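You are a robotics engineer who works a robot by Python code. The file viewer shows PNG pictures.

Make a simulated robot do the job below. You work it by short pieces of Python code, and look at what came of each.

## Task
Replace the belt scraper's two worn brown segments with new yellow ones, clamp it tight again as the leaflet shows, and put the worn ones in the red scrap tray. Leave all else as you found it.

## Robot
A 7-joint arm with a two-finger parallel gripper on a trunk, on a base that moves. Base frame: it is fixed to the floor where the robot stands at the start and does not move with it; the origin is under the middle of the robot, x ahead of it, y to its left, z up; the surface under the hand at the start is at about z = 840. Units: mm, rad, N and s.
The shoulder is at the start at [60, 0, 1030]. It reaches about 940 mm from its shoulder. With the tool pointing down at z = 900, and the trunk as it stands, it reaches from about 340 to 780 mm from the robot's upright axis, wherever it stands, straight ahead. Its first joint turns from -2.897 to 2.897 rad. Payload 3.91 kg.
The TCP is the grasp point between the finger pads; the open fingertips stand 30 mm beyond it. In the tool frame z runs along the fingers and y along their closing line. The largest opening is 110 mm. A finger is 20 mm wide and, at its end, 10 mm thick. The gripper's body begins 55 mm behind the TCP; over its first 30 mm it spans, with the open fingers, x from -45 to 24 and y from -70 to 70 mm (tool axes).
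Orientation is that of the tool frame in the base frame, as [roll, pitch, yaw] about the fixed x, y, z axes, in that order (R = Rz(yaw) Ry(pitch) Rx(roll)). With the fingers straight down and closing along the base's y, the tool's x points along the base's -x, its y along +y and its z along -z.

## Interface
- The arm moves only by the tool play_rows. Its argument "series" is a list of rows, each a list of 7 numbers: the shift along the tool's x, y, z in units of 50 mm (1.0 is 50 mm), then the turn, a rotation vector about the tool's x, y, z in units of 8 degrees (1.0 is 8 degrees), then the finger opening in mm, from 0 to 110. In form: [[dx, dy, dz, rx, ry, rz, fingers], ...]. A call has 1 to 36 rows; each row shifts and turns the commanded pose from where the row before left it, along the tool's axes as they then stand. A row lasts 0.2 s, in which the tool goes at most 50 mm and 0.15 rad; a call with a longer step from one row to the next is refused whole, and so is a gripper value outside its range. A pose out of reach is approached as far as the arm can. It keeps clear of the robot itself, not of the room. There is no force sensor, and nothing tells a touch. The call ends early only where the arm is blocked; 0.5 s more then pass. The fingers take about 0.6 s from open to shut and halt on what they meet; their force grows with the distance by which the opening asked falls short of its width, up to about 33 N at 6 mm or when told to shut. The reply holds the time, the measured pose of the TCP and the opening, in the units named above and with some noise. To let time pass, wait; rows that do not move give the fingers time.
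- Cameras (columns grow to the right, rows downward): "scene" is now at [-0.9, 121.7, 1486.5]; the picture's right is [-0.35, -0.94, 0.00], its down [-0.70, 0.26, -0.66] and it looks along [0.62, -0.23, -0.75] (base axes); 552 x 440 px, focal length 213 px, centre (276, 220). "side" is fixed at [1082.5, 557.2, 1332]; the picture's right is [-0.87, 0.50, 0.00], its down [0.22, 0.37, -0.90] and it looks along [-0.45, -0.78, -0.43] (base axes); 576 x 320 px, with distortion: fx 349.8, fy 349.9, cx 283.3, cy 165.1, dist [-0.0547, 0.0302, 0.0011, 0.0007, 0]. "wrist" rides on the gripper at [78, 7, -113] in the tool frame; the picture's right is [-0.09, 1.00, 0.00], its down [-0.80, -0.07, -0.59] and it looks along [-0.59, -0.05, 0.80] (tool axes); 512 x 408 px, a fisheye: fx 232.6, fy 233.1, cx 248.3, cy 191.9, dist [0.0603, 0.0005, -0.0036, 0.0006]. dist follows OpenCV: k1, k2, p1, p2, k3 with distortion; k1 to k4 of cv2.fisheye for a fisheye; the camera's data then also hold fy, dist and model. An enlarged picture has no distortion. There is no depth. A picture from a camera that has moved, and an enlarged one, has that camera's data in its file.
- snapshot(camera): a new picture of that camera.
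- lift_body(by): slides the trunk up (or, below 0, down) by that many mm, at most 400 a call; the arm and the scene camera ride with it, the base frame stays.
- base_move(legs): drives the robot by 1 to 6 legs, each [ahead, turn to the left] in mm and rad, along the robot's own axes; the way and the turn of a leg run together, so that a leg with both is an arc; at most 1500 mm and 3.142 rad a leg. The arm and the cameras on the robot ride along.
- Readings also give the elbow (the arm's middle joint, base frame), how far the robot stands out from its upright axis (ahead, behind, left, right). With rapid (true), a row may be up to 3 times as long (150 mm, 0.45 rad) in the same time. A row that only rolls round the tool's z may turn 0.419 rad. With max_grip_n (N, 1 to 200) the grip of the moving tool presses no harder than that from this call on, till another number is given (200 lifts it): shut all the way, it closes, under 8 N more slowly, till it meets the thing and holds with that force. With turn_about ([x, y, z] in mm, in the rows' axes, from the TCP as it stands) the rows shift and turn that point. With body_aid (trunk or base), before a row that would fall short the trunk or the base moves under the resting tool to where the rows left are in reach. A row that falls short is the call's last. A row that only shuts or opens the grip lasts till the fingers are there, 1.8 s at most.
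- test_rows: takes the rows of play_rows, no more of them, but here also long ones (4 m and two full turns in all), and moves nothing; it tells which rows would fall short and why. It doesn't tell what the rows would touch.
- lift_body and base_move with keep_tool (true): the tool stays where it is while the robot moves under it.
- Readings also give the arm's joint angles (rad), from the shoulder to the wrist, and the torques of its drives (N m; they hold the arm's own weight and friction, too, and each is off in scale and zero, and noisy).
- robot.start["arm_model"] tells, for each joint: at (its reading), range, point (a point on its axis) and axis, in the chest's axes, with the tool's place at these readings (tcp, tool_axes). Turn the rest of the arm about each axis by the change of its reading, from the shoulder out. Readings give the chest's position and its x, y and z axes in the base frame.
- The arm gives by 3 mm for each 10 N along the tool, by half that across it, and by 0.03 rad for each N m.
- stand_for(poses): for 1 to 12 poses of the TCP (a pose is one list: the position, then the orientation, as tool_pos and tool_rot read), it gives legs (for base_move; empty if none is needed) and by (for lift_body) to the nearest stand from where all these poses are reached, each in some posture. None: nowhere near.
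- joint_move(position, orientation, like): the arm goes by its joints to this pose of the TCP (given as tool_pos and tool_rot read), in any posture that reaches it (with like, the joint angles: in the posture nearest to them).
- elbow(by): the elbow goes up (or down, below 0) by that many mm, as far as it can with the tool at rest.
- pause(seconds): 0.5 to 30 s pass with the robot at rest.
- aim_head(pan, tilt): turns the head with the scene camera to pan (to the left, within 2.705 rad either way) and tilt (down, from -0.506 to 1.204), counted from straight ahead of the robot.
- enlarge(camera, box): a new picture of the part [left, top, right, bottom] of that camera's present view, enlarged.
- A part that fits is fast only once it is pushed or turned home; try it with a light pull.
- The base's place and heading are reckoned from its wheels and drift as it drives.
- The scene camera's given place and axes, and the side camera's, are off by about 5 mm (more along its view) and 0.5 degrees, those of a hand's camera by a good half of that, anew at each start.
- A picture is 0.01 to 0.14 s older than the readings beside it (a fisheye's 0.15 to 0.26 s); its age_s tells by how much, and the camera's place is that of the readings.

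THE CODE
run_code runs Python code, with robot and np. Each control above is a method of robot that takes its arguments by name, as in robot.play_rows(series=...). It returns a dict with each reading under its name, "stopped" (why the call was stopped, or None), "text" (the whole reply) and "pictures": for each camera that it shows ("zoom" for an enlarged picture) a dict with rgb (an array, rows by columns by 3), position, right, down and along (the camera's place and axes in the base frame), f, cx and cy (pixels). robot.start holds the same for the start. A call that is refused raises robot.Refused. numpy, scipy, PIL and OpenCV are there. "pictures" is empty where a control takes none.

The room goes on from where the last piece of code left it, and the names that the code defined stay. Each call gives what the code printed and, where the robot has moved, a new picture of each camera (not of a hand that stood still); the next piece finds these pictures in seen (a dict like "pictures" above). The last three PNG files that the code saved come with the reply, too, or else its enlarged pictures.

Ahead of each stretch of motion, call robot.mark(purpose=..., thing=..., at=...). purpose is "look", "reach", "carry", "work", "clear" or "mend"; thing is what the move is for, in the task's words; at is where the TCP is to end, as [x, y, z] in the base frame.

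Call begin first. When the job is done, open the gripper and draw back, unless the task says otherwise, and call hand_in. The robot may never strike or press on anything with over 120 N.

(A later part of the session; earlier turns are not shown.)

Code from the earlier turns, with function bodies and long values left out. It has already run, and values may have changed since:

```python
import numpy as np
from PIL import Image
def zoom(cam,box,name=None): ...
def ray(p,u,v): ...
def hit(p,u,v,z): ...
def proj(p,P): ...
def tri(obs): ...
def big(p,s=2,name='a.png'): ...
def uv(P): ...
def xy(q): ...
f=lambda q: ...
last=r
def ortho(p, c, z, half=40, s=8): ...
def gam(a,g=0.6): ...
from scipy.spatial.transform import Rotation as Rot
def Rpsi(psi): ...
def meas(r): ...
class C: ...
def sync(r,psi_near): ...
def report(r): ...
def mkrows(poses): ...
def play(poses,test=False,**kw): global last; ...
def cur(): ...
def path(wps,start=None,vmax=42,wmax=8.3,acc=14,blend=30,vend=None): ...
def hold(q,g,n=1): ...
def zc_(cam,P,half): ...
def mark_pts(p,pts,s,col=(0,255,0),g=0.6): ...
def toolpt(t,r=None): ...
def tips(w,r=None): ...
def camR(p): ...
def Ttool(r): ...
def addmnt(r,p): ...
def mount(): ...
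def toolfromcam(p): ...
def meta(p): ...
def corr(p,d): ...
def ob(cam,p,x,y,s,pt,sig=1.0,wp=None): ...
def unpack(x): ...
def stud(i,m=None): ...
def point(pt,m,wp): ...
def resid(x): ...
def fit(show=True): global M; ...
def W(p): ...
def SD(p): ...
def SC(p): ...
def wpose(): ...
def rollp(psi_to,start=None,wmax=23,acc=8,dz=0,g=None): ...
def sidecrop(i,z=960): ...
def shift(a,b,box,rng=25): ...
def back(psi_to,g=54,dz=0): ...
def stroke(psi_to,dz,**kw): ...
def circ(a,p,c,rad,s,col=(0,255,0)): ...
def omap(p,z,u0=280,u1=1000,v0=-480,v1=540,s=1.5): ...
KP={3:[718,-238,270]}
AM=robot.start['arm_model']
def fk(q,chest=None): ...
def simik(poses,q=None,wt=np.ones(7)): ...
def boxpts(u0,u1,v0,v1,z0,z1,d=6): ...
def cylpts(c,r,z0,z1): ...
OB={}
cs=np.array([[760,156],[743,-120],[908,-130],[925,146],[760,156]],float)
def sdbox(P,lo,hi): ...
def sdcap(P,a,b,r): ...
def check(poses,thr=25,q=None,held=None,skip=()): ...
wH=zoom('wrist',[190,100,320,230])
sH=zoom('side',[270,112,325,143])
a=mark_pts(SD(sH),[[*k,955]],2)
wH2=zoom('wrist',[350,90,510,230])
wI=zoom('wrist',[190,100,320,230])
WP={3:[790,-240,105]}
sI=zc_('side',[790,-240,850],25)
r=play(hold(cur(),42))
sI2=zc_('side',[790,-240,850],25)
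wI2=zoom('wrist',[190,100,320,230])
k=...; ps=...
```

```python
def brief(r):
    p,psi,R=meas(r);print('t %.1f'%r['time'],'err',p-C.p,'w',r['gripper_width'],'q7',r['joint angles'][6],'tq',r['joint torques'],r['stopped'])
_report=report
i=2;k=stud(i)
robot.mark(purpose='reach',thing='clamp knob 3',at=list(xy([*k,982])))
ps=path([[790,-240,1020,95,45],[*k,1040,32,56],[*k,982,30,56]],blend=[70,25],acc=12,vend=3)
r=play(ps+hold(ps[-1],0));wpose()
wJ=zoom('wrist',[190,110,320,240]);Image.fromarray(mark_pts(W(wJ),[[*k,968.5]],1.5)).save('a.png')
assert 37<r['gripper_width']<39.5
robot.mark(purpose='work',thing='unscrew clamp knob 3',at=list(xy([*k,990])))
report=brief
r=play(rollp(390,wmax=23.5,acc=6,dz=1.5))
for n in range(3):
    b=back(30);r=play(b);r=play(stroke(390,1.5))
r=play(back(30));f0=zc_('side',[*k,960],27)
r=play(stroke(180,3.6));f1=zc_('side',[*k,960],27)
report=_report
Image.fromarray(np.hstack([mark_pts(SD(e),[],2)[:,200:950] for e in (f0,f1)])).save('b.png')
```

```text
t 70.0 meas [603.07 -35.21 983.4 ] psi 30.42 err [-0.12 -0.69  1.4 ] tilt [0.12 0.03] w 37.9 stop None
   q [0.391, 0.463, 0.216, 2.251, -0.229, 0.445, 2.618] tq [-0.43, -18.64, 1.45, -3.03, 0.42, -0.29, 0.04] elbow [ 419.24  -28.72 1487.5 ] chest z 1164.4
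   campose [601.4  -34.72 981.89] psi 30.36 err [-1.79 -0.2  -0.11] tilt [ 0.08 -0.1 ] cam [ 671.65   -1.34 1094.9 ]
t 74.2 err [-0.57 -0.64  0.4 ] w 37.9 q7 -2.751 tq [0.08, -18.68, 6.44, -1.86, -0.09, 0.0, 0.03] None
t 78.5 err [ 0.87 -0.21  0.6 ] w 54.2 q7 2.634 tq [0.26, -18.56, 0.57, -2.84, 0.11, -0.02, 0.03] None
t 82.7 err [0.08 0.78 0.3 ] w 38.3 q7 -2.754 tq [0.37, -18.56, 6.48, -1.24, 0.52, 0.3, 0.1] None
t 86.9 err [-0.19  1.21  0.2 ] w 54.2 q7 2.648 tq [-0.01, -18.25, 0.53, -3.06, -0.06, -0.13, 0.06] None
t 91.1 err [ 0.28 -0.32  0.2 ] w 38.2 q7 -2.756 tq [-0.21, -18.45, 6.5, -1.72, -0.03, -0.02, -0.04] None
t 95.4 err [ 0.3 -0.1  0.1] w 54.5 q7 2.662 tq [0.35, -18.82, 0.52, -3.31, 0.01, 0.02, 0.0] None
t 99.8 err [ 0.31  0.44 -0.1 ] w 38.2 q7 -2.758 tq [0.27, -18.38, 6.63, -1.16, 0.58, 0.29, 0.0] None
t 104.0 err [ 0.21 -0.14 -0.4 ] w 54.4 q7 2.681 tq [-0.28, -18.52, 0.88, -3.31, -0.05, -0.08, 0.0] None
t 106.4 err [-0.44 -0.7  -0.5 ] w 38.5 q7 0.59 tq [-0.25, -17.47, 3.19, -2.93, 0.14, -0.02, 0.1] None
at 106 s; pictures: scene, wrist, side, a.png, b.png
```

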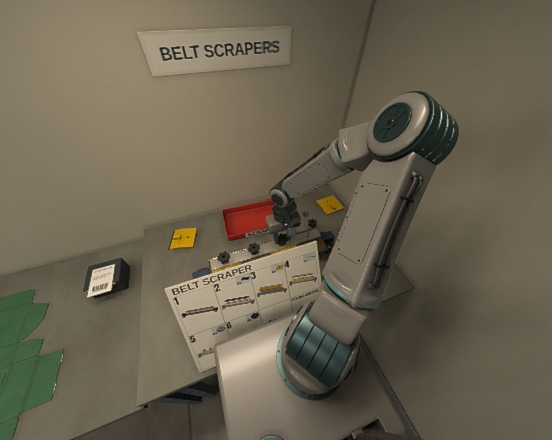

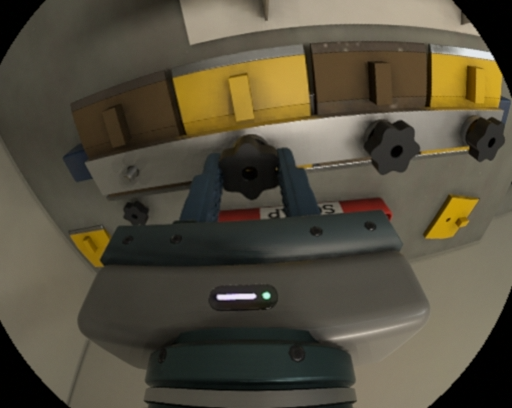

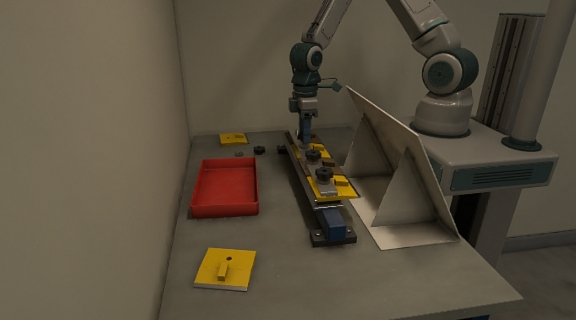

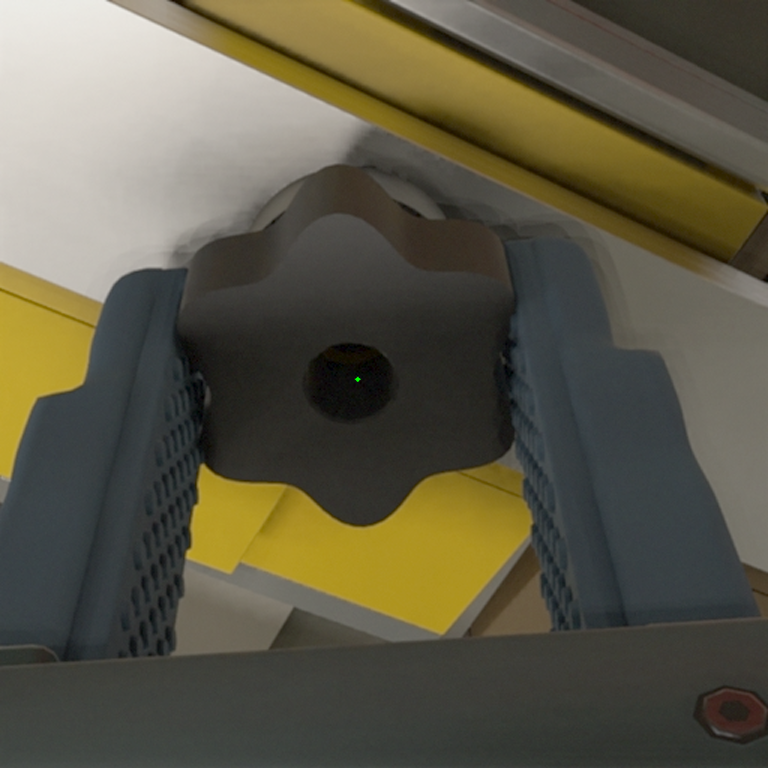

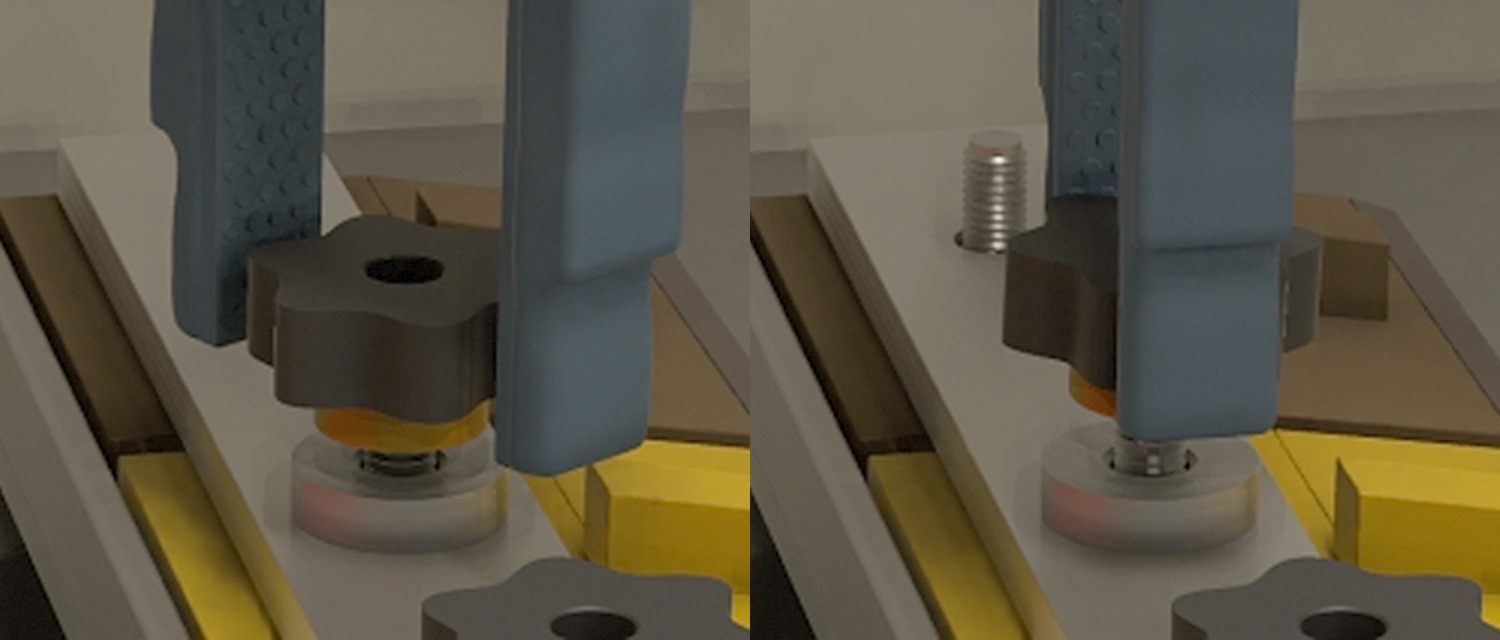

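```python
ob('wrist',wJ,350,382,1.5,('K',2),3.0)
def park_knob(i,pl):
    KP[i]=pl;OB.pop('knob%d'%i,None)
    robot.mark(purpose='carry',thing='clamp knob %d to a place on the table'%(i+1),at=list(xy([pl[0],pl[1],875])))
    c=cur();f=0.85
    ps=path([[c[0],c[1],1025,c[3],0],[pl[0],pl[1],1010,c[3]+(pl[2]-c[3])*f,0],[pl[0],pl[1],874.7,pl[2],0]],blend=[18,50],acc=10,vend=3)
    check(ps,thr=15,held=([-22,-20,13],[22,20,35],38));r=play(ps)
    robot.mark(purpose='clear',thing='clamp knob %d'%(i+1),at=list(xy([pl[0],pl[1],875])))
    r=play(hold(cur(),52));OB['knob%d'%i]=cylpts(pl,22,848,862)
    return zoom('wrist',[190,110,320,240])
def take_washer(i,psi=180):
    k=stud(i);c=cur()
    robot.mark(purpose='reach',thing='washer on stud %d'%(i+1),at=list(xy([*k,970.5])))
    ps=path([[c[0],c[1],1020,c[3],52],[*k,1020,psi,44],[*k,969.8,psi,42]],blend=[55,25],acc=12,vend=3)
    check(ps,thr=15);r=play(ps+hold(ps[-1],0));wpose()
    assert 26<r['gripper_width']<31
    return zoom('wrist',[190,100,320,230])
def park_washer(i,pl):
    WP[i]=pl;c=cur()
    robot.mark(purpose='carry',thing='washer %d to a place on the table'%(i+1),at=list(xy([pl[0],pl[1],871])))
    ps=path([[c[0],c[1],1015,c[3],0],[pl[0],pl[1],1000,c[3]+(pl[2]-c[3])*.85,0],[pl[0],pl[1],871,pl[2],0]],blend=[18,60],acc=10,vend=3)
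    check(ps,thr=15,held=([-15,-15,23],[15,15,31],30));r=play(ps)
    robot.mark(purpose='clear',thing='washer %d'%(i+1),at=list(xy([pl[0],pl[1],871])))
    r=play(hold(cur(),42));OB['wash%d'%i]=cylpts(pl,15,840,848)
    return zoom('wrist',[190,100,320,230])
PIC={}
PIC['k2']=park_knob(2,[700,-168,180]);PIC['wt2']=take_washer(2);PIC['w2']=park_washer(2,[790,-180,105])
Image.fromarray(np.hstack([mark_pts(W(PIC['k2']),[[700,-168,862]],1.2),mark_pts(W(PIC['wt2']),[[*stud(2),955]],1.2),mark_pts(W(PIC['w2']),[[790,-180,848]],1.2)])).save('a.png')
```

```text
rows 12 close: 
  q end [ 0.95  1.07  0.73  1.76 -1.03  0.75  0.35] limit margin [1.78 0.99 1.55 0.32 1.83 1.1  2.41] elbow end [ 451.64 -223.44 1323.06]
t 109.1 meas [ 702.   -166.36  874.2 ] psi 180.42 err [ 2.    1.64 -0.5 ] tilt [-0.23 -0.15] w 38.5 stop None
   q [0.937, 1.066, 0.728, 1.758, -1.03, 0.752, 0.342] tq [-0.33, -24.64, 4.81, -2.65, 0.13, -0.1, 0.04] elbow [ 450.65 -221.96 1323.  ] chest z 1165.1
t 109.6 meas [ 702.75 -166.94  874.  ] psi 180.42 err [ 2.75  1.06 -0.7 ] tilt [-0.23 -0.15] w 52.2 stop None
   q [0.935, 1.068, 0.726, 1.758, -1.03, 0.75, 0.342] tq [-0.03, -26.43, 4.98, -2.46, 0.03, -0.09, 0.09] elbow [ 452.65 -219.61 1322.9 ] chest z 1165.0
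rows 12 close: fing-bar 1@11, fing-knob2 4@0, fing-scraper 10@11, fing-knob3 13@0
  q end [ 0.93  0.68  0.86  2.25 -0.95  0.63  0.66] limit margin [1.79 1.   1.57 0.31 1.84 1.09 2.35] elbow end [ 406.62 -146.71 1444.51]
t 112.9 meas [602.24 -34.14 971.3 ] psi 180.37 err [-0.95  0.39  1.5 ] tilt [0.11 0.03] w 29.2 stop None
   q [0.934, 0.681, 0.871, 2.257, -0.951, 0.632, 0.648] tq [0.14, -17.83, 3.69, -2.59, 0.05, -0.06, -0.04] elbow [ 404.28 -145.68 1442.1 ] chest z 1165.3
   campose [602.02 -34.37 971.6 ] psi 180.40 err [-1.17  0.16  1.8 ] tilt [ 0.2 -0. ] cam [ 524.02  -27.96 1084.3 ]
rows 16 close: held-bar 5@0, fing-bar 6@0, held-lug2 9@0, held-scraper 14@0, fing-scraper 15@0
  q end [ 0.69  1.13  0.52  1.38 -0.67  0.8   1.36] limit margin [1.84 0.93 1.58 0.31 1.92 1.05 1.64] elbow end [ 516.31 -170.42 1297.32]
t 116.4 meas [ 790.86 -179.57  869.9 ] psi 105.71 err [ 0.86  0.43 -1.1 ] tilt [-0.18 -0.11] w 29.2 stop None
   q [0.688, 1.136, 0.525, 1.375, -0.677, 0.815, 1.353] tq [-0.26, -29.75, 3.31, -2.96, 0.03, 0.14, 0.06] elbow [ 515.23 -169.4  1293.9 ] chest z 1165.3
t 116.9 meas [ 790.58 -179.67  869.9 ] psi 105.71 err [ 0.58  0.33 -1.1 ] tilt [-0.07 -0.08] w 42.2 stop None
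   q [0.689, 1.134, 0.524, 1.377, -0.677, 0.813, 1.354] tq [-0.32, -29.55, 3.6, -3.95, 0.14, -0.03, 0.05] elbow [ 513.59 -170.44 1294.3 ] chest z 1165.2
at 117 s; pictures: scene, wrist, side, a.png
```

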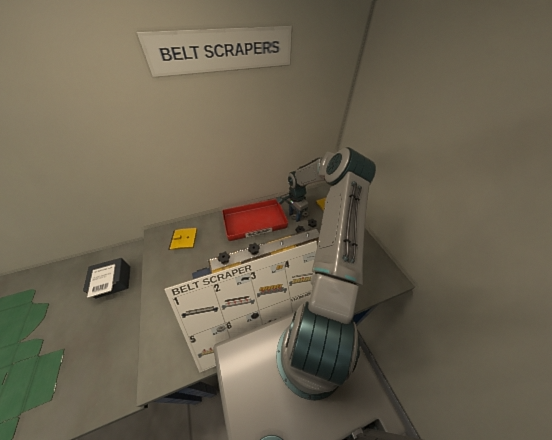

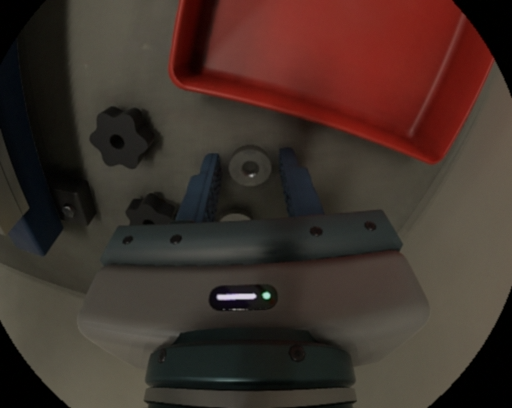

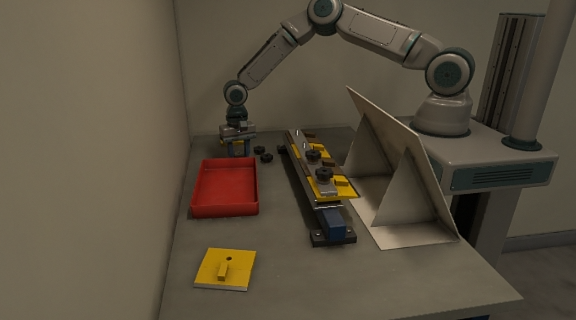

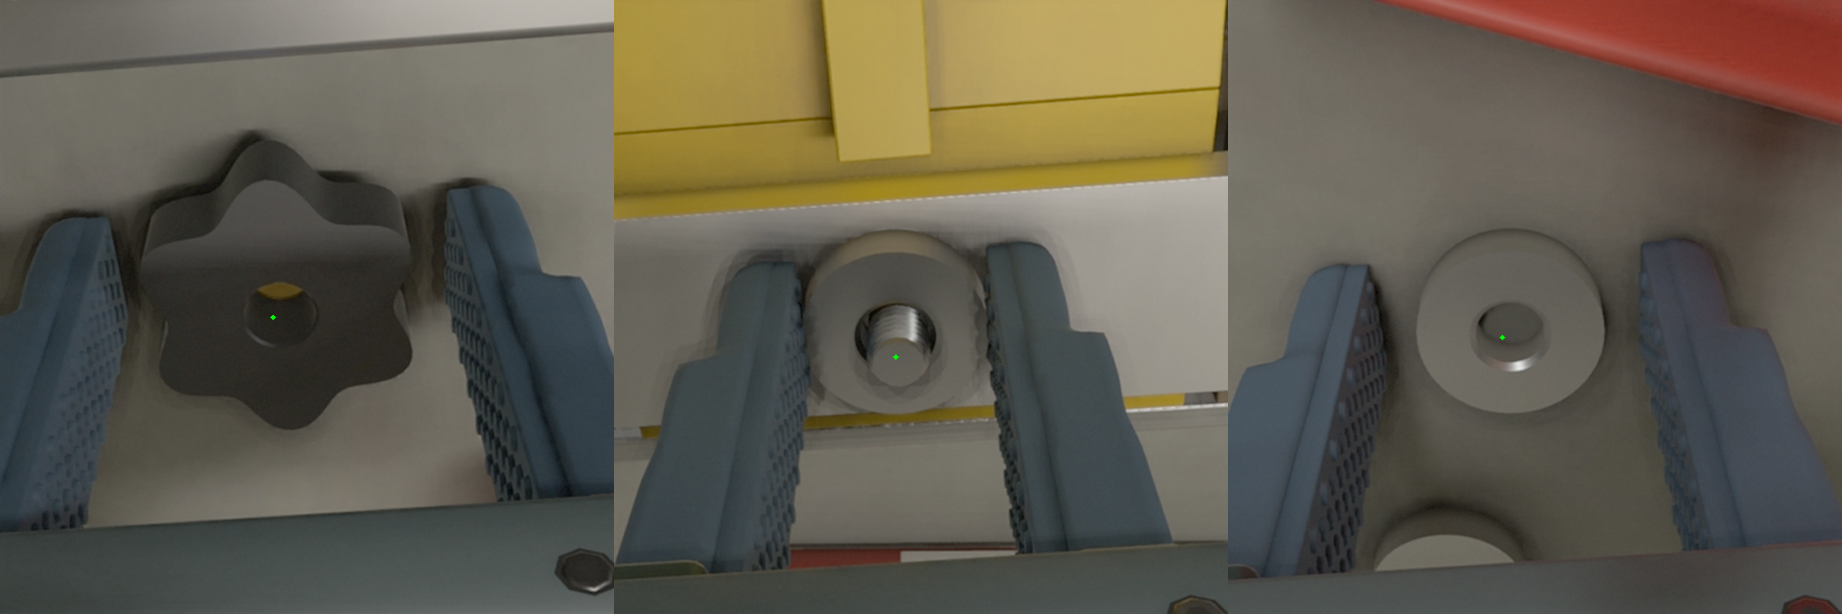

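```python
ob('wrist',PIC['wt2'],895-614,341,1.2,('S',2,-21.5),3.0)
i=1;k=stud(i);c=cur()
robot.mark(purpose='reach',thing='clamp knob 2',at=list(xy([*k,982])))
ps=path([[c[0],c[1],1020,95,45],[*k,1040,32,56],[*k,981.5,30,56]],blend=[70,25],acc=12,vend=3)
qs=check(ps,thr=15,skip=['knob1']);assert qs[-1][6]<2.97
r=play(ps+hold(ps[-1],0));wpose()
wK=zoom('wrist',[190,110,320,240]);Image.fromarray(mark_pts(W(wK),[[*k,968.5]],1.5)).save('a.png')
assert 37<r['gripper_width']<39.5
robot.mark(purpose='work',thing='unscrew clamp knob 2',at=list(xy([*k,990])))
report=brief
r=play(rollp(410,wmax=23.5,acc=6,dz=1.6))
for n in range(2):
    r=play(back(50));r=play(stroke(410,1.5))
f0=zc_('side',[*k,960],30)
r=play(back(50))
r=play(stroke(410,4.5));f1=zc_('side',[*k,960],30)
report=_report
Image.fromarray(np.hstack([mark_pts(SD(e),[],2)[:,200:950] for e in (f0,f1)])).save('b.png')
```

```text
rows 16 close: fing-wash2 6@0, fing-bar 12@15, fing-lug1 14@15
  q end [ 0.2   0.47  0.33  2.27 -0.36  0.44  3.04] limit margin [ 2.14  0.94  1.99  0.29  2.19  1.05 -0.04] elbow end [ 431.48   13.43 1487.28]
Traceback (most recent call last):
  File "code28", line 6, in <module>
    qs=check(ps,thr=15,skip=['knob1']);assert qs[-1][6]<2.97
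                                              ^^^^^^^^^^^^^^
AssertionError
at 117 s; pictures: none, as the robot has not moved
```

```python
ps=path([[c[0],c[1],1020,95,45],[*k,1040,39,56],[*k,981.5,37,56]],blend=[70,25],acc=12,vend=3)
qs=check(ps,thr=15,skip=['knob1']);assert qs[-1][6]<2.97
check(rollp(415,start=ps[-1]),q=qs[-1],thr=30,skip=['knob1'])
r=play(ps+hold(ps[-1],0));wpose()
wK=zoom('wrist',[190,110,320,240]);Image.fromarray(mark_pts(W(wK),[[*k,968.5]],1.5)).save('a.png')
assert 37<r['gripper_width']<42
robot.mark(purpose='work',thing='unscrew clamp knob 2',at=list(xy([*k,990])))
report=brief
r=play(rollp(415,wmax=23.5,acc=6,dz=1.6))
for n in range(2):
    r=play(back(55));r=play(stroke(415,1.5))
f0=zc_('side',[*k,960],30)
r=play(back(55))
r=play(stroke(415,4.5));f1=zc_('side',[*k,960],30)
report=_report
Image.fromarray(np.hstack([mark_pts(SD(e),[],2)[:,200:950] for e in (f0,f1)])).save('b.png')
```

```text
rows 16 close: fing-wash2 6@0, fing-lug1 12@15, fing-bar 12@15
  q end [ 0.22  0.48  0.36  2.27 -0.38  0.45  2.94] limit margin [2.14 0.94 1.99 0.29 2.19 1.05 0.06] elbow end [ 431.84    9.73 1486.69]
rows 19 close: fing-lug1 8@1, fing-bar 12@0, fing-scraper 22@0, cam-leaflet 22@7
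  q end [ 0.96  1.18  1.41  2.27 -1.36  1.21 -2.86] limit margin [1.91 0.88 1.15 0.29 1.5  0.8  0.14] elbow end [ 462.7  -224.75 1304.12]
t 121.3 meas [603.64  74.86 981.2 ] psi 37.41 err [ 0.09 -0.85 -0.3 ] tilt [ 0.01 -0.11] w 40.0 stop None
   q [0.089, 0.456, 0.202, 2.272, -0.22, 0.433, 2.782] tq [-0.66, -17.04, 1.93, -2.99, 0.45, -0.02, 0.04] elbow [ 429.95   31.98 1489.5 ] chest z 1164.7
   campose [602.92  74.89 981.58] psi 37.30 err [-0.63 -0.83  0.08] tilt [-0.08 -0.12] cam [ 668.96  116.6  1094.4 ]
t 125.8 err [1.33 0.68 0.3 ] w 38.7 q7 -2.887 tq [0.47, -17.7, 6.09, 0.06, 1.16, 0.3, 0.02] None
t 130.2 err [-0.45  0.01  0.1 ] w 53.8 q7 2.525 tq [-0.08, -18.0, 0.72, -3.02, 0.23, -0.06, 0.08] None
t 134.4 err [ 0.72 -0.83 -0.3 ] w 38.6 q7 -2.887 tq [-0.75, -17.26, 6.33, -0.07, 1.24, 0.0, 0.01] None
t 138.7 err [-0.3   0.18  0.2 ] w 54.4 q7 2.536 tq [-0.01, -18.55, 0.97, -3.13, 0.15, 0.0, 0.09] None
t 143.0 err [ 0.68 -0.74 -0.3 ] w 38.2 q7 -2.892 tq [-0.11, -17.58, 6.54, -0.97, 0.71, -0.03, 0.0] None
t 147.3 err [-0.4   0.46 -0.1 ] w 54.2 q7 2.567 tq [-0.27, -17.52, 0.42, -3.12, -0.03, -0.01, 0.06] None
t 151.5 err [-0.53  0.52 -0.3 ] w 38.3 q7 -2.887 tq [0.37, -18.64, 6.79, -1.47, 0.09, 0.01, 0.11] None
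at 152 s; pictures: scene, wrist, side, a.png, b.png
```

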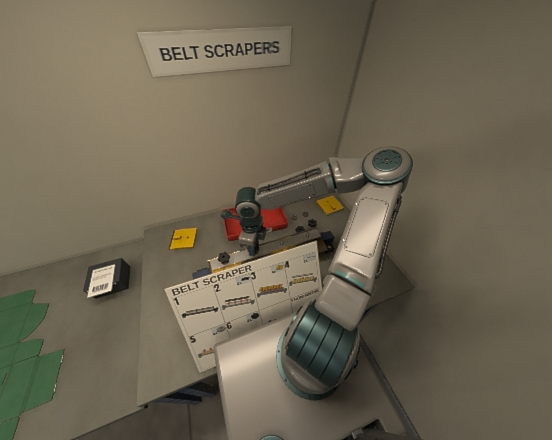

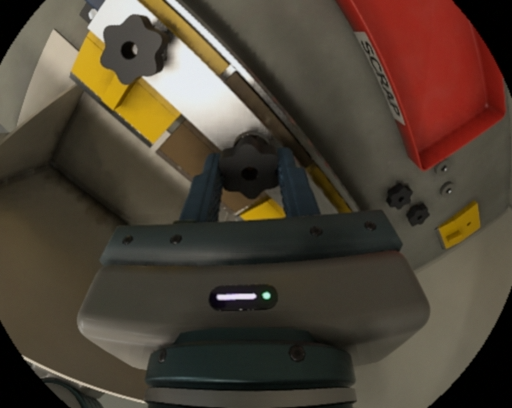

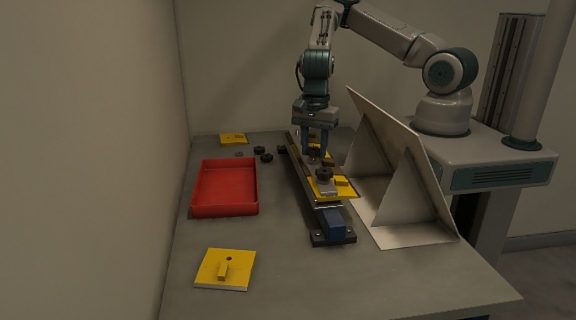

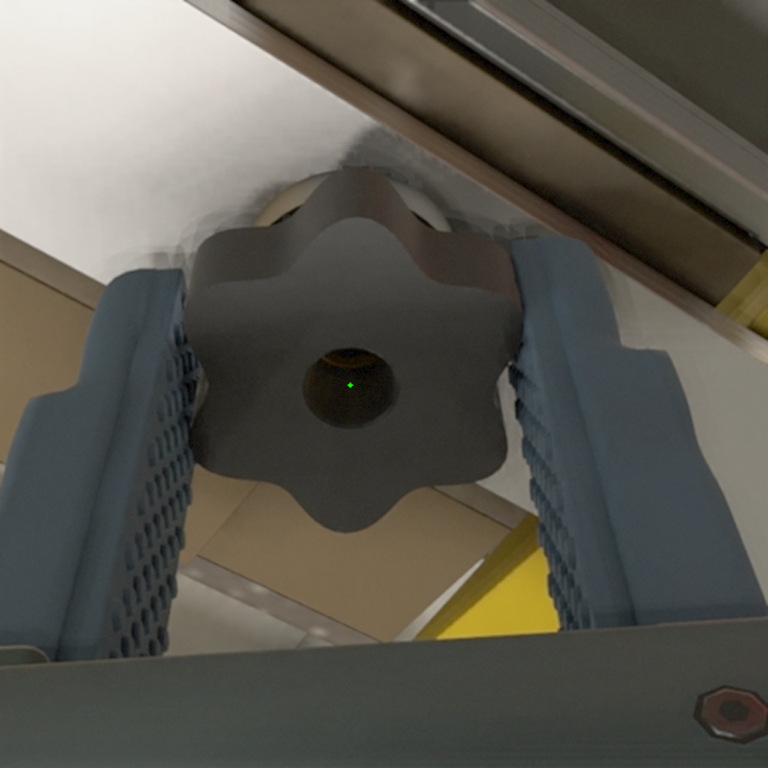

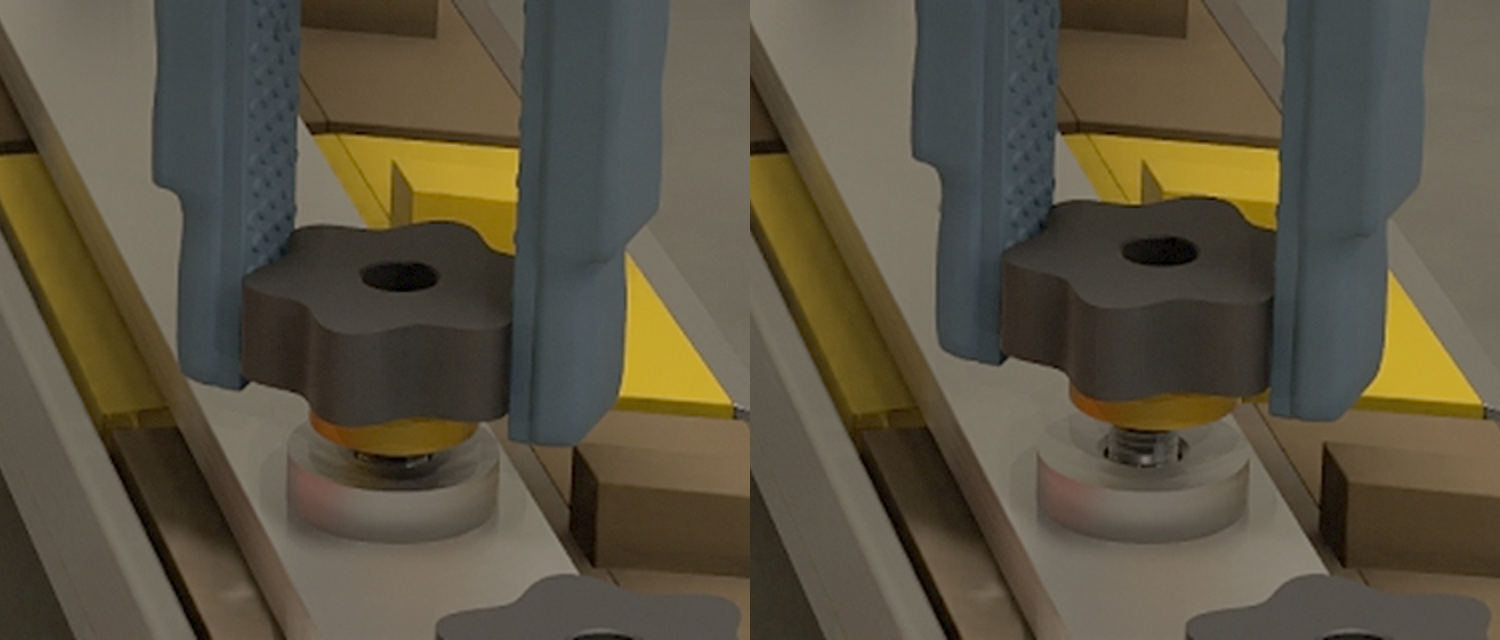

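```python
ob('wrist',wK,351,388,1.5,('K',1),3.0)
c=cur();pl=[702,-100,332]
ps=path([[c[0],c[1],1025,c[3],0],[pl[0],pl[1],1010,c[3]+(pl[2]-c[3])*.85,0],[pl[0],pl[1],874.7,pl[2],0]],blend=[18,50],acc=10,vend=3)
OB.pop('knob1',None);qs=check(ps,thr=60,held=([-22,-20,13],[22,20,35],52))
ps2=path([[pl[0],pl[1],1020,pl[2],52],[*k,1020,190,44],[*k,969.8,190,42]],start=ps[-1],blend=[55,25]);qs=check(ps2,q=qs[-1],thr=40)
ps3=path([[*k,1015,190,0],[790,205,1000,120,0],[790,205,871,110,0]],start=ps2[-1],blend=[18,60]);qs=check(ps3,q=qs[-1],thr=70)
```

```text
rows 17 close: hand-scraper 8@16, fing-knob2 10@14, held-tray 14@16, fing-tray 14@16, held-lug1 16@0, held-knob2 20@16, held-bar 21@0, fing-lug1 21@0, hand-bar 26@16, fing-bar 26@0, fing-scraper 30@16, held-scraper 30@0, hand-tray 49@16, held-knob0 59@0
  q end [ 1.03  1.26  1.04  1.84 -1.37  1.   -1.98] limit margin [1.73 0.8  1.07 0.3  1.49 0.78 0.11] elbow end [ 445.38 -255.87 1263.57]
rows 24 close: fing-bar 1@23, fing-scraper 10@23, hand-scraper 10@0, fing-lug1 16@23, cam-leaflet 21@22, fing-tray 25@0, hand-bar 26@0, fing-knob2 30@1
  q end [ 0.55  0.62  0.76  2.27 -0.85  0.56  0.69] limit margin [1.74 0.81 1.31 0.29 1.5  0.85 0.95] elbow end [ 448.54  -63.6  1458.59]
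rows 15 close: fing-bar 8@0, fing-lug1 15@0, fing-scraper 17@0, cam-leaflet 21@0, fing-tray 34@13, hand-tray 45@14, fing-knob0 55@0, hand-knob0 66@0
  q end [-0.03  1.06  0.39  1.48 -0.53  0.71  1.87] limit margin [2.24 1.   1.7  0.29 2.03 1.13 1.13] elbow end [ 576.67   67.33 1319.93]
at 152 s; pictures: none, as the robot has not moved
```

```python
PIC['k1']=park_knob(1,[704,-100,338]);PIC['wt1']=take_washer(1,190);PIC['w1']=park_washer(1,[792,200,110])
Image.fromarray(np.hstack([mark_pts(W(PIC['k1']),[[704,-100,862]],1.2),mark_pts(W(PIC['wt1']),[[*stud(1),955]],1.2),mark_pts(W(PIC['w1']),[[792,200,848]],1.2)])).save('a.png')
i=0;k=stud(i);c=cur()
ps=path([[c[0],c[1],1020,100,45],[*k,1040,90,56],[*k,981.5,90,56]],blend=[70,25],acc=12,vend=3)
qs=check(ps,thr=15,skip=['knob0'])
for e in (440,455): check(rollp(e,start=ps[-1]),q=qs[-1],thr=50,skip=['knob0'])
```

```text
rows 16 close: hand-scraper 13@15, held-tray 13@15, fing-knob2 14@15
  q end [ 1.03  1.27  1.06  1.84 -1.38  1.01 -2.09] limit margin [1.73 0.79 1.08 0.3  1.48 0.78 0.11] elbow end [ 445.22 -257.38 1259.21]
t 155.1 meas [705.27 -99.48 873.9 ] psi 338.57 err [ 1.27  0.52 -0.8 ] tilt [-0.14  0.28] w 38.3 stop None
   q [1.031, 1.271, 1.056, 1.831, -1.37, 1.011, -2.108] tq [0.26, -25.1, 6.58, -1.31, 0.09, -0.1, 0.05] elbow [ 444.41 -257.51 1257.  ] chest z 1164.6
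t 155.6 meas [705.34 -99.67 873.8 ] psi 338.46 err [ 1.34  0.33 -0.9 ] tilt [-0.14  0.28] w 52.2 stop None
   q [1.031, 1.271, 1.054, 1.831, -1.37, 1.011, -2.108] tq [-0.06, -24.67, 6.89, -1.4, 0.04, -0.03, 0.05] elbow [ 444.41 -257.51 1257.  ] chest z 1164.6
rows 26 close: fing-bar 1@25, fing-knob1 4@0, fing-knob2 9@0, fing-scraper 10@25, hand-scraper 14@0
  q end [ 0.55  0.61  0.75  2.27 -0.84  0.55  0.68] limit margin [1.75 0.8  1.3  0.29 1.5  0.85 0.85] elbow end [ 447.86  -61.43 1459.31]
t 161.9 meas [602.15  76.55 970.1 ] psi 190.68 err [-1.4   0.83  0.3 ] tilt [-0.01  0.03] w 28.8 stop None
   q [0.569, 0.616, 0.77, 2.278, -0.853, 0.564, 0.682] tq [-0.06, -16.28, 2.49, -2.63, 0.08, -0.02, 0.06] elbow [ 448.07  -61.82 1458.  ] chest z 1163.2
   campose [602.24  75.29 969.47] psi 190.63 err [-1.32 -0.42 -0.33] tilt [-0.06  0.05] cam [ 524.89   67.61 1082.5 ]
rows 17 close: held-bar 4@0, fing-bar 5@0, held-lug1 8@0, fing-lug1 13@0, held-scraper 13@0, fing-scraper 14@0
  q end [-0.02  1.06  0.4   1.47 -0.54  0.72  1.86] limit margin [2.2  1.   1.68 0.29 2.03 1.12 1.14] elbow end [ 576.21   63.65 1318.52]
t 165.8 meas [788.85 203.09 870.2 ] psi 110.64 err [-3.15  3.09 -0.8 ] tilt [-0.27 -0.04] w 28.8 stop None
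   q [-0.024, 1.058, 0.391, 1.482, -0.532, 0.712, 1.852] tq [-0.03, -30.34, 2.9, -3.68, 0.16, -0.02, 0.01] elbow [ 576.94   67.76 1320.4 ] chest z 1163.6
t 166.3 meas [788.49 203.49 870.1 ] psi 110.64 err [-3.51  3.49 -0.9 ] tilt [-0.27 -0.04] w 41.7 stop None
   q [-0.024, 1.058, 0.391, 1.484, -0.532, 0.712, 1.852] tq [0.27, -28.78, 2.93, -4.03, 0.16, 0.03, 0.0] elbow [ 576.94   67.76 1320.4 ] chest z 1163.6
rows 13 close: fing-wash1 6@0, fing-lug0 8@12, fing-bar 15@12
  q end [-0.03  0.52  0.38  2.19 -0.4   0.5   2.29] limit margin [2.82 1.01 2.1  0.38 2.34 1.13 0.71] elbow end [ 445.47   65.37 1476.86]
rows 18 close: fing-lug0 8@0, fing-bar 12@2, fing-scraper 22@0, cam-leaflet 23@5
  q end [ 0.64  1.17  1.39  2.19 -1.34  1.2  -3.07] limit margin [ 2.22  0.88  1.18  0.38  1.53  0.8  -0.07] elbow end [ 532.93 -138.25 1303.98]
rows 18 close: fing-lug0 8@0, fing-bar 12@2, fing-scraper 22@0, cam-leaflet 23@4
  q end [ 0.65  1.2   1.41  2.19 -1.35  1.23 -3.33] limit margin [ 2.22  0.86  1.16  0.38  1.51  0.78 -0.33] elbow end [ 534.56 -141.31 1296.2 ]
at 166 s; pictures: scene, wrist, side, a.png
```

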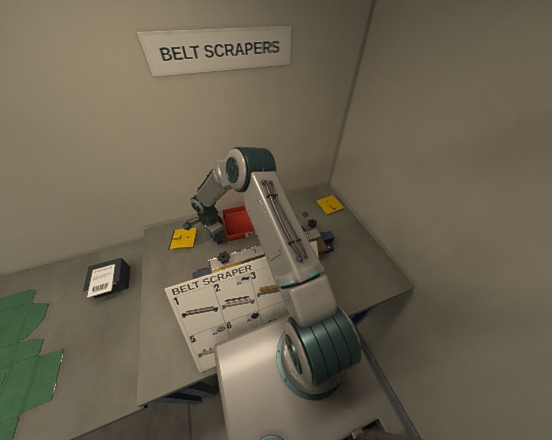

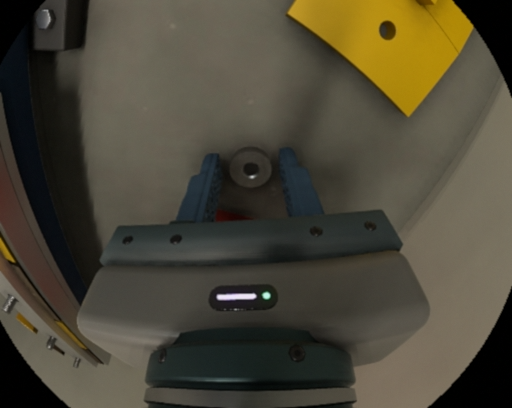

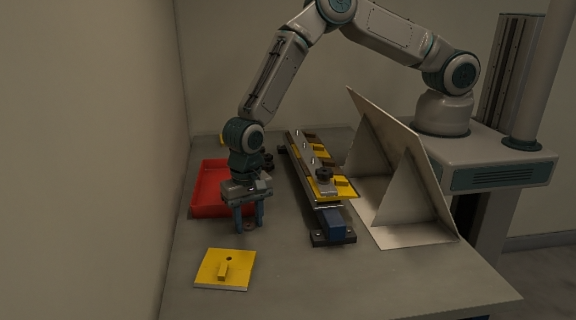

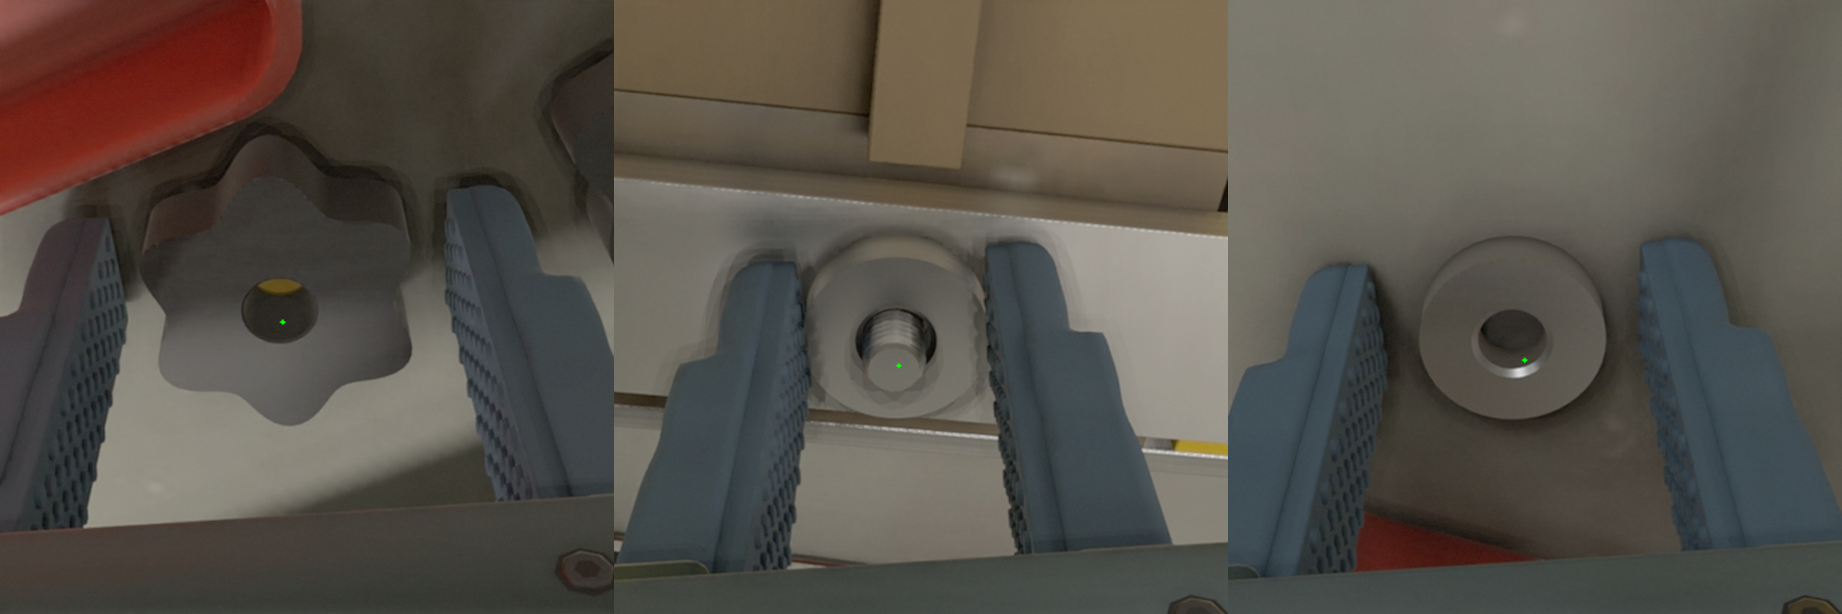

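```python
print(last['robot x, y, heading'],last['chest axes'])
def actual():
    p=robot.snapshot(camera='wrist')['pictures']['wrist'];addmnt(last,p);t,R=toolfromcam(p);t2,R2=Ttool(last)
    return uv((t+t2)/2),Rot.from_matrix([R,R2]).mean().as_matrix()
def resync(gp=0.7,gr=0.6):
    p,R=actual();e=p-C.p;rv=Rot.from_matrix(R@C.R.T).as_rotvec()
    C.p=C.p+gp*e;C.R=Rot.from_rotvec(gr*rv).as_matrix()@C.R
    print('   resync dp',e,'drot',np.degrees(rv))
WP[1]=[789,203,110];KP[2]=[702,-167,180];KP[1]=[705,-99.5,338]
resync(0.9,0.9)
i=0;k=stud(i);c=cur()
robot.mark(purpose='reach',thing='clamp knob 1',at=list(xy([*k,982])))
ps=path([[c[0],c[1],1020,100,45],[*k,1040,90,56],[*k,982,90,56]],blend=[70,25],acc=12,vend=3)
r=play(ps+hold(ps[-1],0));wpose()
wL=zoom('wrist',[190,110,320,240]);Image.fromarray(mark_pts(W(wL),[[*k,968.5]],1.5)).save('a.png')
assert 37<r['gripper_width']<40
check(rollp(425,start=cur()),thr=30,skip=['knob0'])
```

```text
[172.8, -16.4, -0.359] [[0.9361, -0.3517, -0.0001], [0.3517, 0.9361, -0.0001], [0.0002, 0.0, 1.0]]
   resync dp [-3.53  3.94 -0.85] drot [0.05 0.2  0.72]
t 170.0 meas [604.72 183.85 981.7 ] psi 89.61 err [ 0.81 -2.11 -0.3 ] tilt [0.09 0.23] w 38.4 stop None
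   q [-0.037, 0.511, 0.377, 2.194, -0.386, 0.494, 2.285] tq [-0.53, -18.09, 1.92, -2.43, 0.41, 0.03, 0.03] elbow [ 445.79   61.29 1479.2 ] chest z 1162.7
   campose [604.99 185.36 981.29] psi 89.70 err [ 1.08 -0.6  -0.71] tilt [0.1  0.26] cam [ 612.02  262.5  1094.6 ]
rows 17 close: fing-bar 13@0, fing-lug0 13@6, fing-scraper 22@0, cam-leaflet 24@5
  q end [ 0.64  1.15  1.38  2.19 -1.32  1.18 -2.81] limit margin [2.23 0.91 1.19 0.37 1.54 0.83 0.19] elbow end [ 531.95 -135.03 1312.44]
at 170 s; pictures: scene, wrist, side, a.png
```

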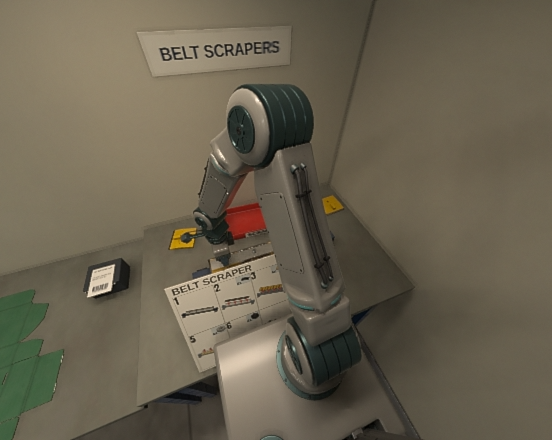

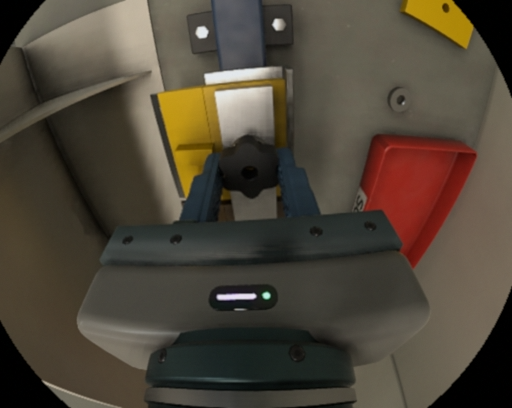

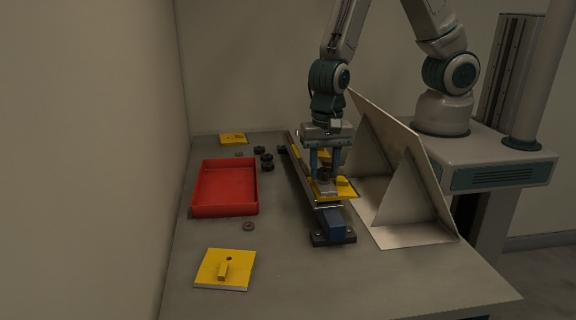

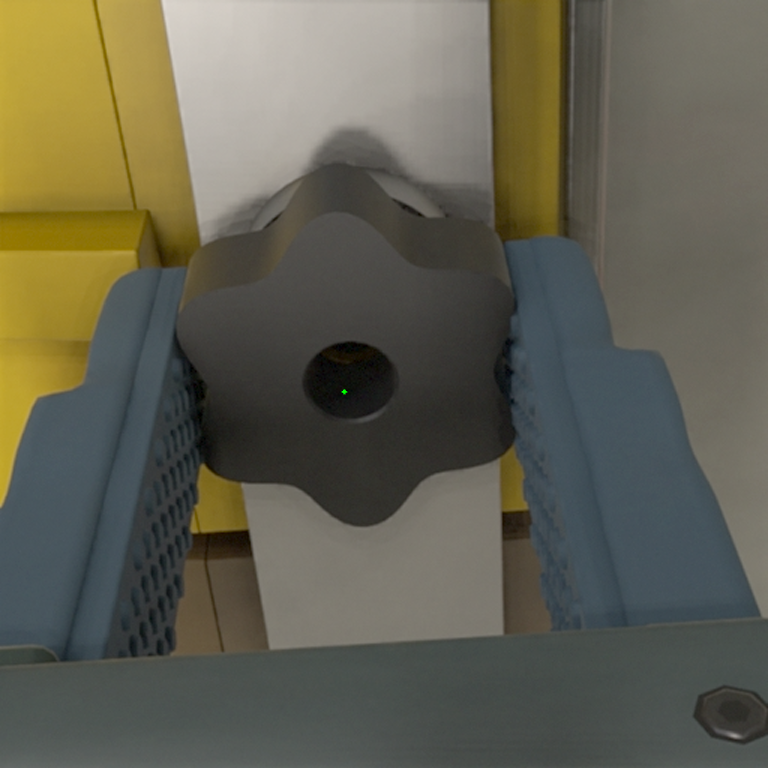

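```python
ob('wrist',wL,351,381,1.5,('K',0),3.0);fit(False);print([stud(i) for i in range(4)])
robot.mark(purpose='work',thing='unscrew clamp knob 1',at=list(xy([*k,990])))
report=brief
def sl(ps,du,dv):
    n=len(ps);return [[p[0]+du*(j+1)/n,p[1]+dv*(j+1)/n,*p[2:]] for j,p in enumerate(ps)]
r=play(sl(rollp(390,wmax=23.5,acc=6,dz=1.25),0.3,1.0))
for n in range(3):
    r=play(back(90));r=play(stroke(390,1.25))
r=play(back(90));f0=zc_('side',[*k,960],33)
r=play(stroke(360,4.2));f1=zc_('side',[*k,960],33)
report=_report
Image.fromarray(np.hstack([mark_pts(SD(e),[],2)[:,200:950] for e in (f0,f1)])).save('b.png')
```

```text
[array([604.61, 186.6 ]), array([604.05,  76.14]), array([603.49, -34.32]), array([ 602.92, -144.79])]
t 173.6 err [-0.67 -1.09 -0.45] w 38.4 q7 -2.231 tq [-0.5, -19.87, 7.24, -2.01, -0.23, -0.34, 0.1] None
t 177.3 err [-0.58 -1.06  0.25] w 54.3 q7 2.306 tq [-0.36, -18.77, 1.21, -3.32, 0.0, -0.07, 0.0] None
t 181.2 err [ 0.94 -1.13 -0.3 ] w 38.5 q7 -2.227 tq [-0.37, -19.36, 7.17, -1.07, 0.39, -0.21, 0.13] None
t 185.3 err [ 0.9  -0.72 -0.8 ] w 54.5 q7 2.313 tq [0.35, -19.61, 1.6, -3.44, 0.05, 0.01, 0.03] None
t 189.2 err [ 1.01 -0.46 -1.65] w 38.2 q7 -2.225 tq [-1.0, -19.29, 6.67, -1.28, 0.71, 0.0, -0.04] None
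t 192.9 err [-0.25 -1.36  0.25] w 54.5 q7 2.335 tq [0.0, -18.7, 1.23, -3.37, 0.13, -0.09, 0.03] None
t 196.7 err [ 0.07 -1.35 -0.9 ] w 38.4 q7 -2.222 tq [-0.18, -18.52, 7.21, -1.31, 0.54, -0.05, 0.07] None
t 200.4 err [ 0.24 -0.11  0.6 ] w 54.3 q7 2.344 tq [0.3, -19.0, 1.61, -3.39, 0.02, 0.0, 0.06] None
t 204.0 err [ 0.83 -1.39 -0.2 ] w 38.4 q7 -1.731 tq [0.45, -19.82, 6.84, -2.21, 0.15, 0.02, 0.05] None
at 204 s; pictures: scene, wrist, side, b.png
```

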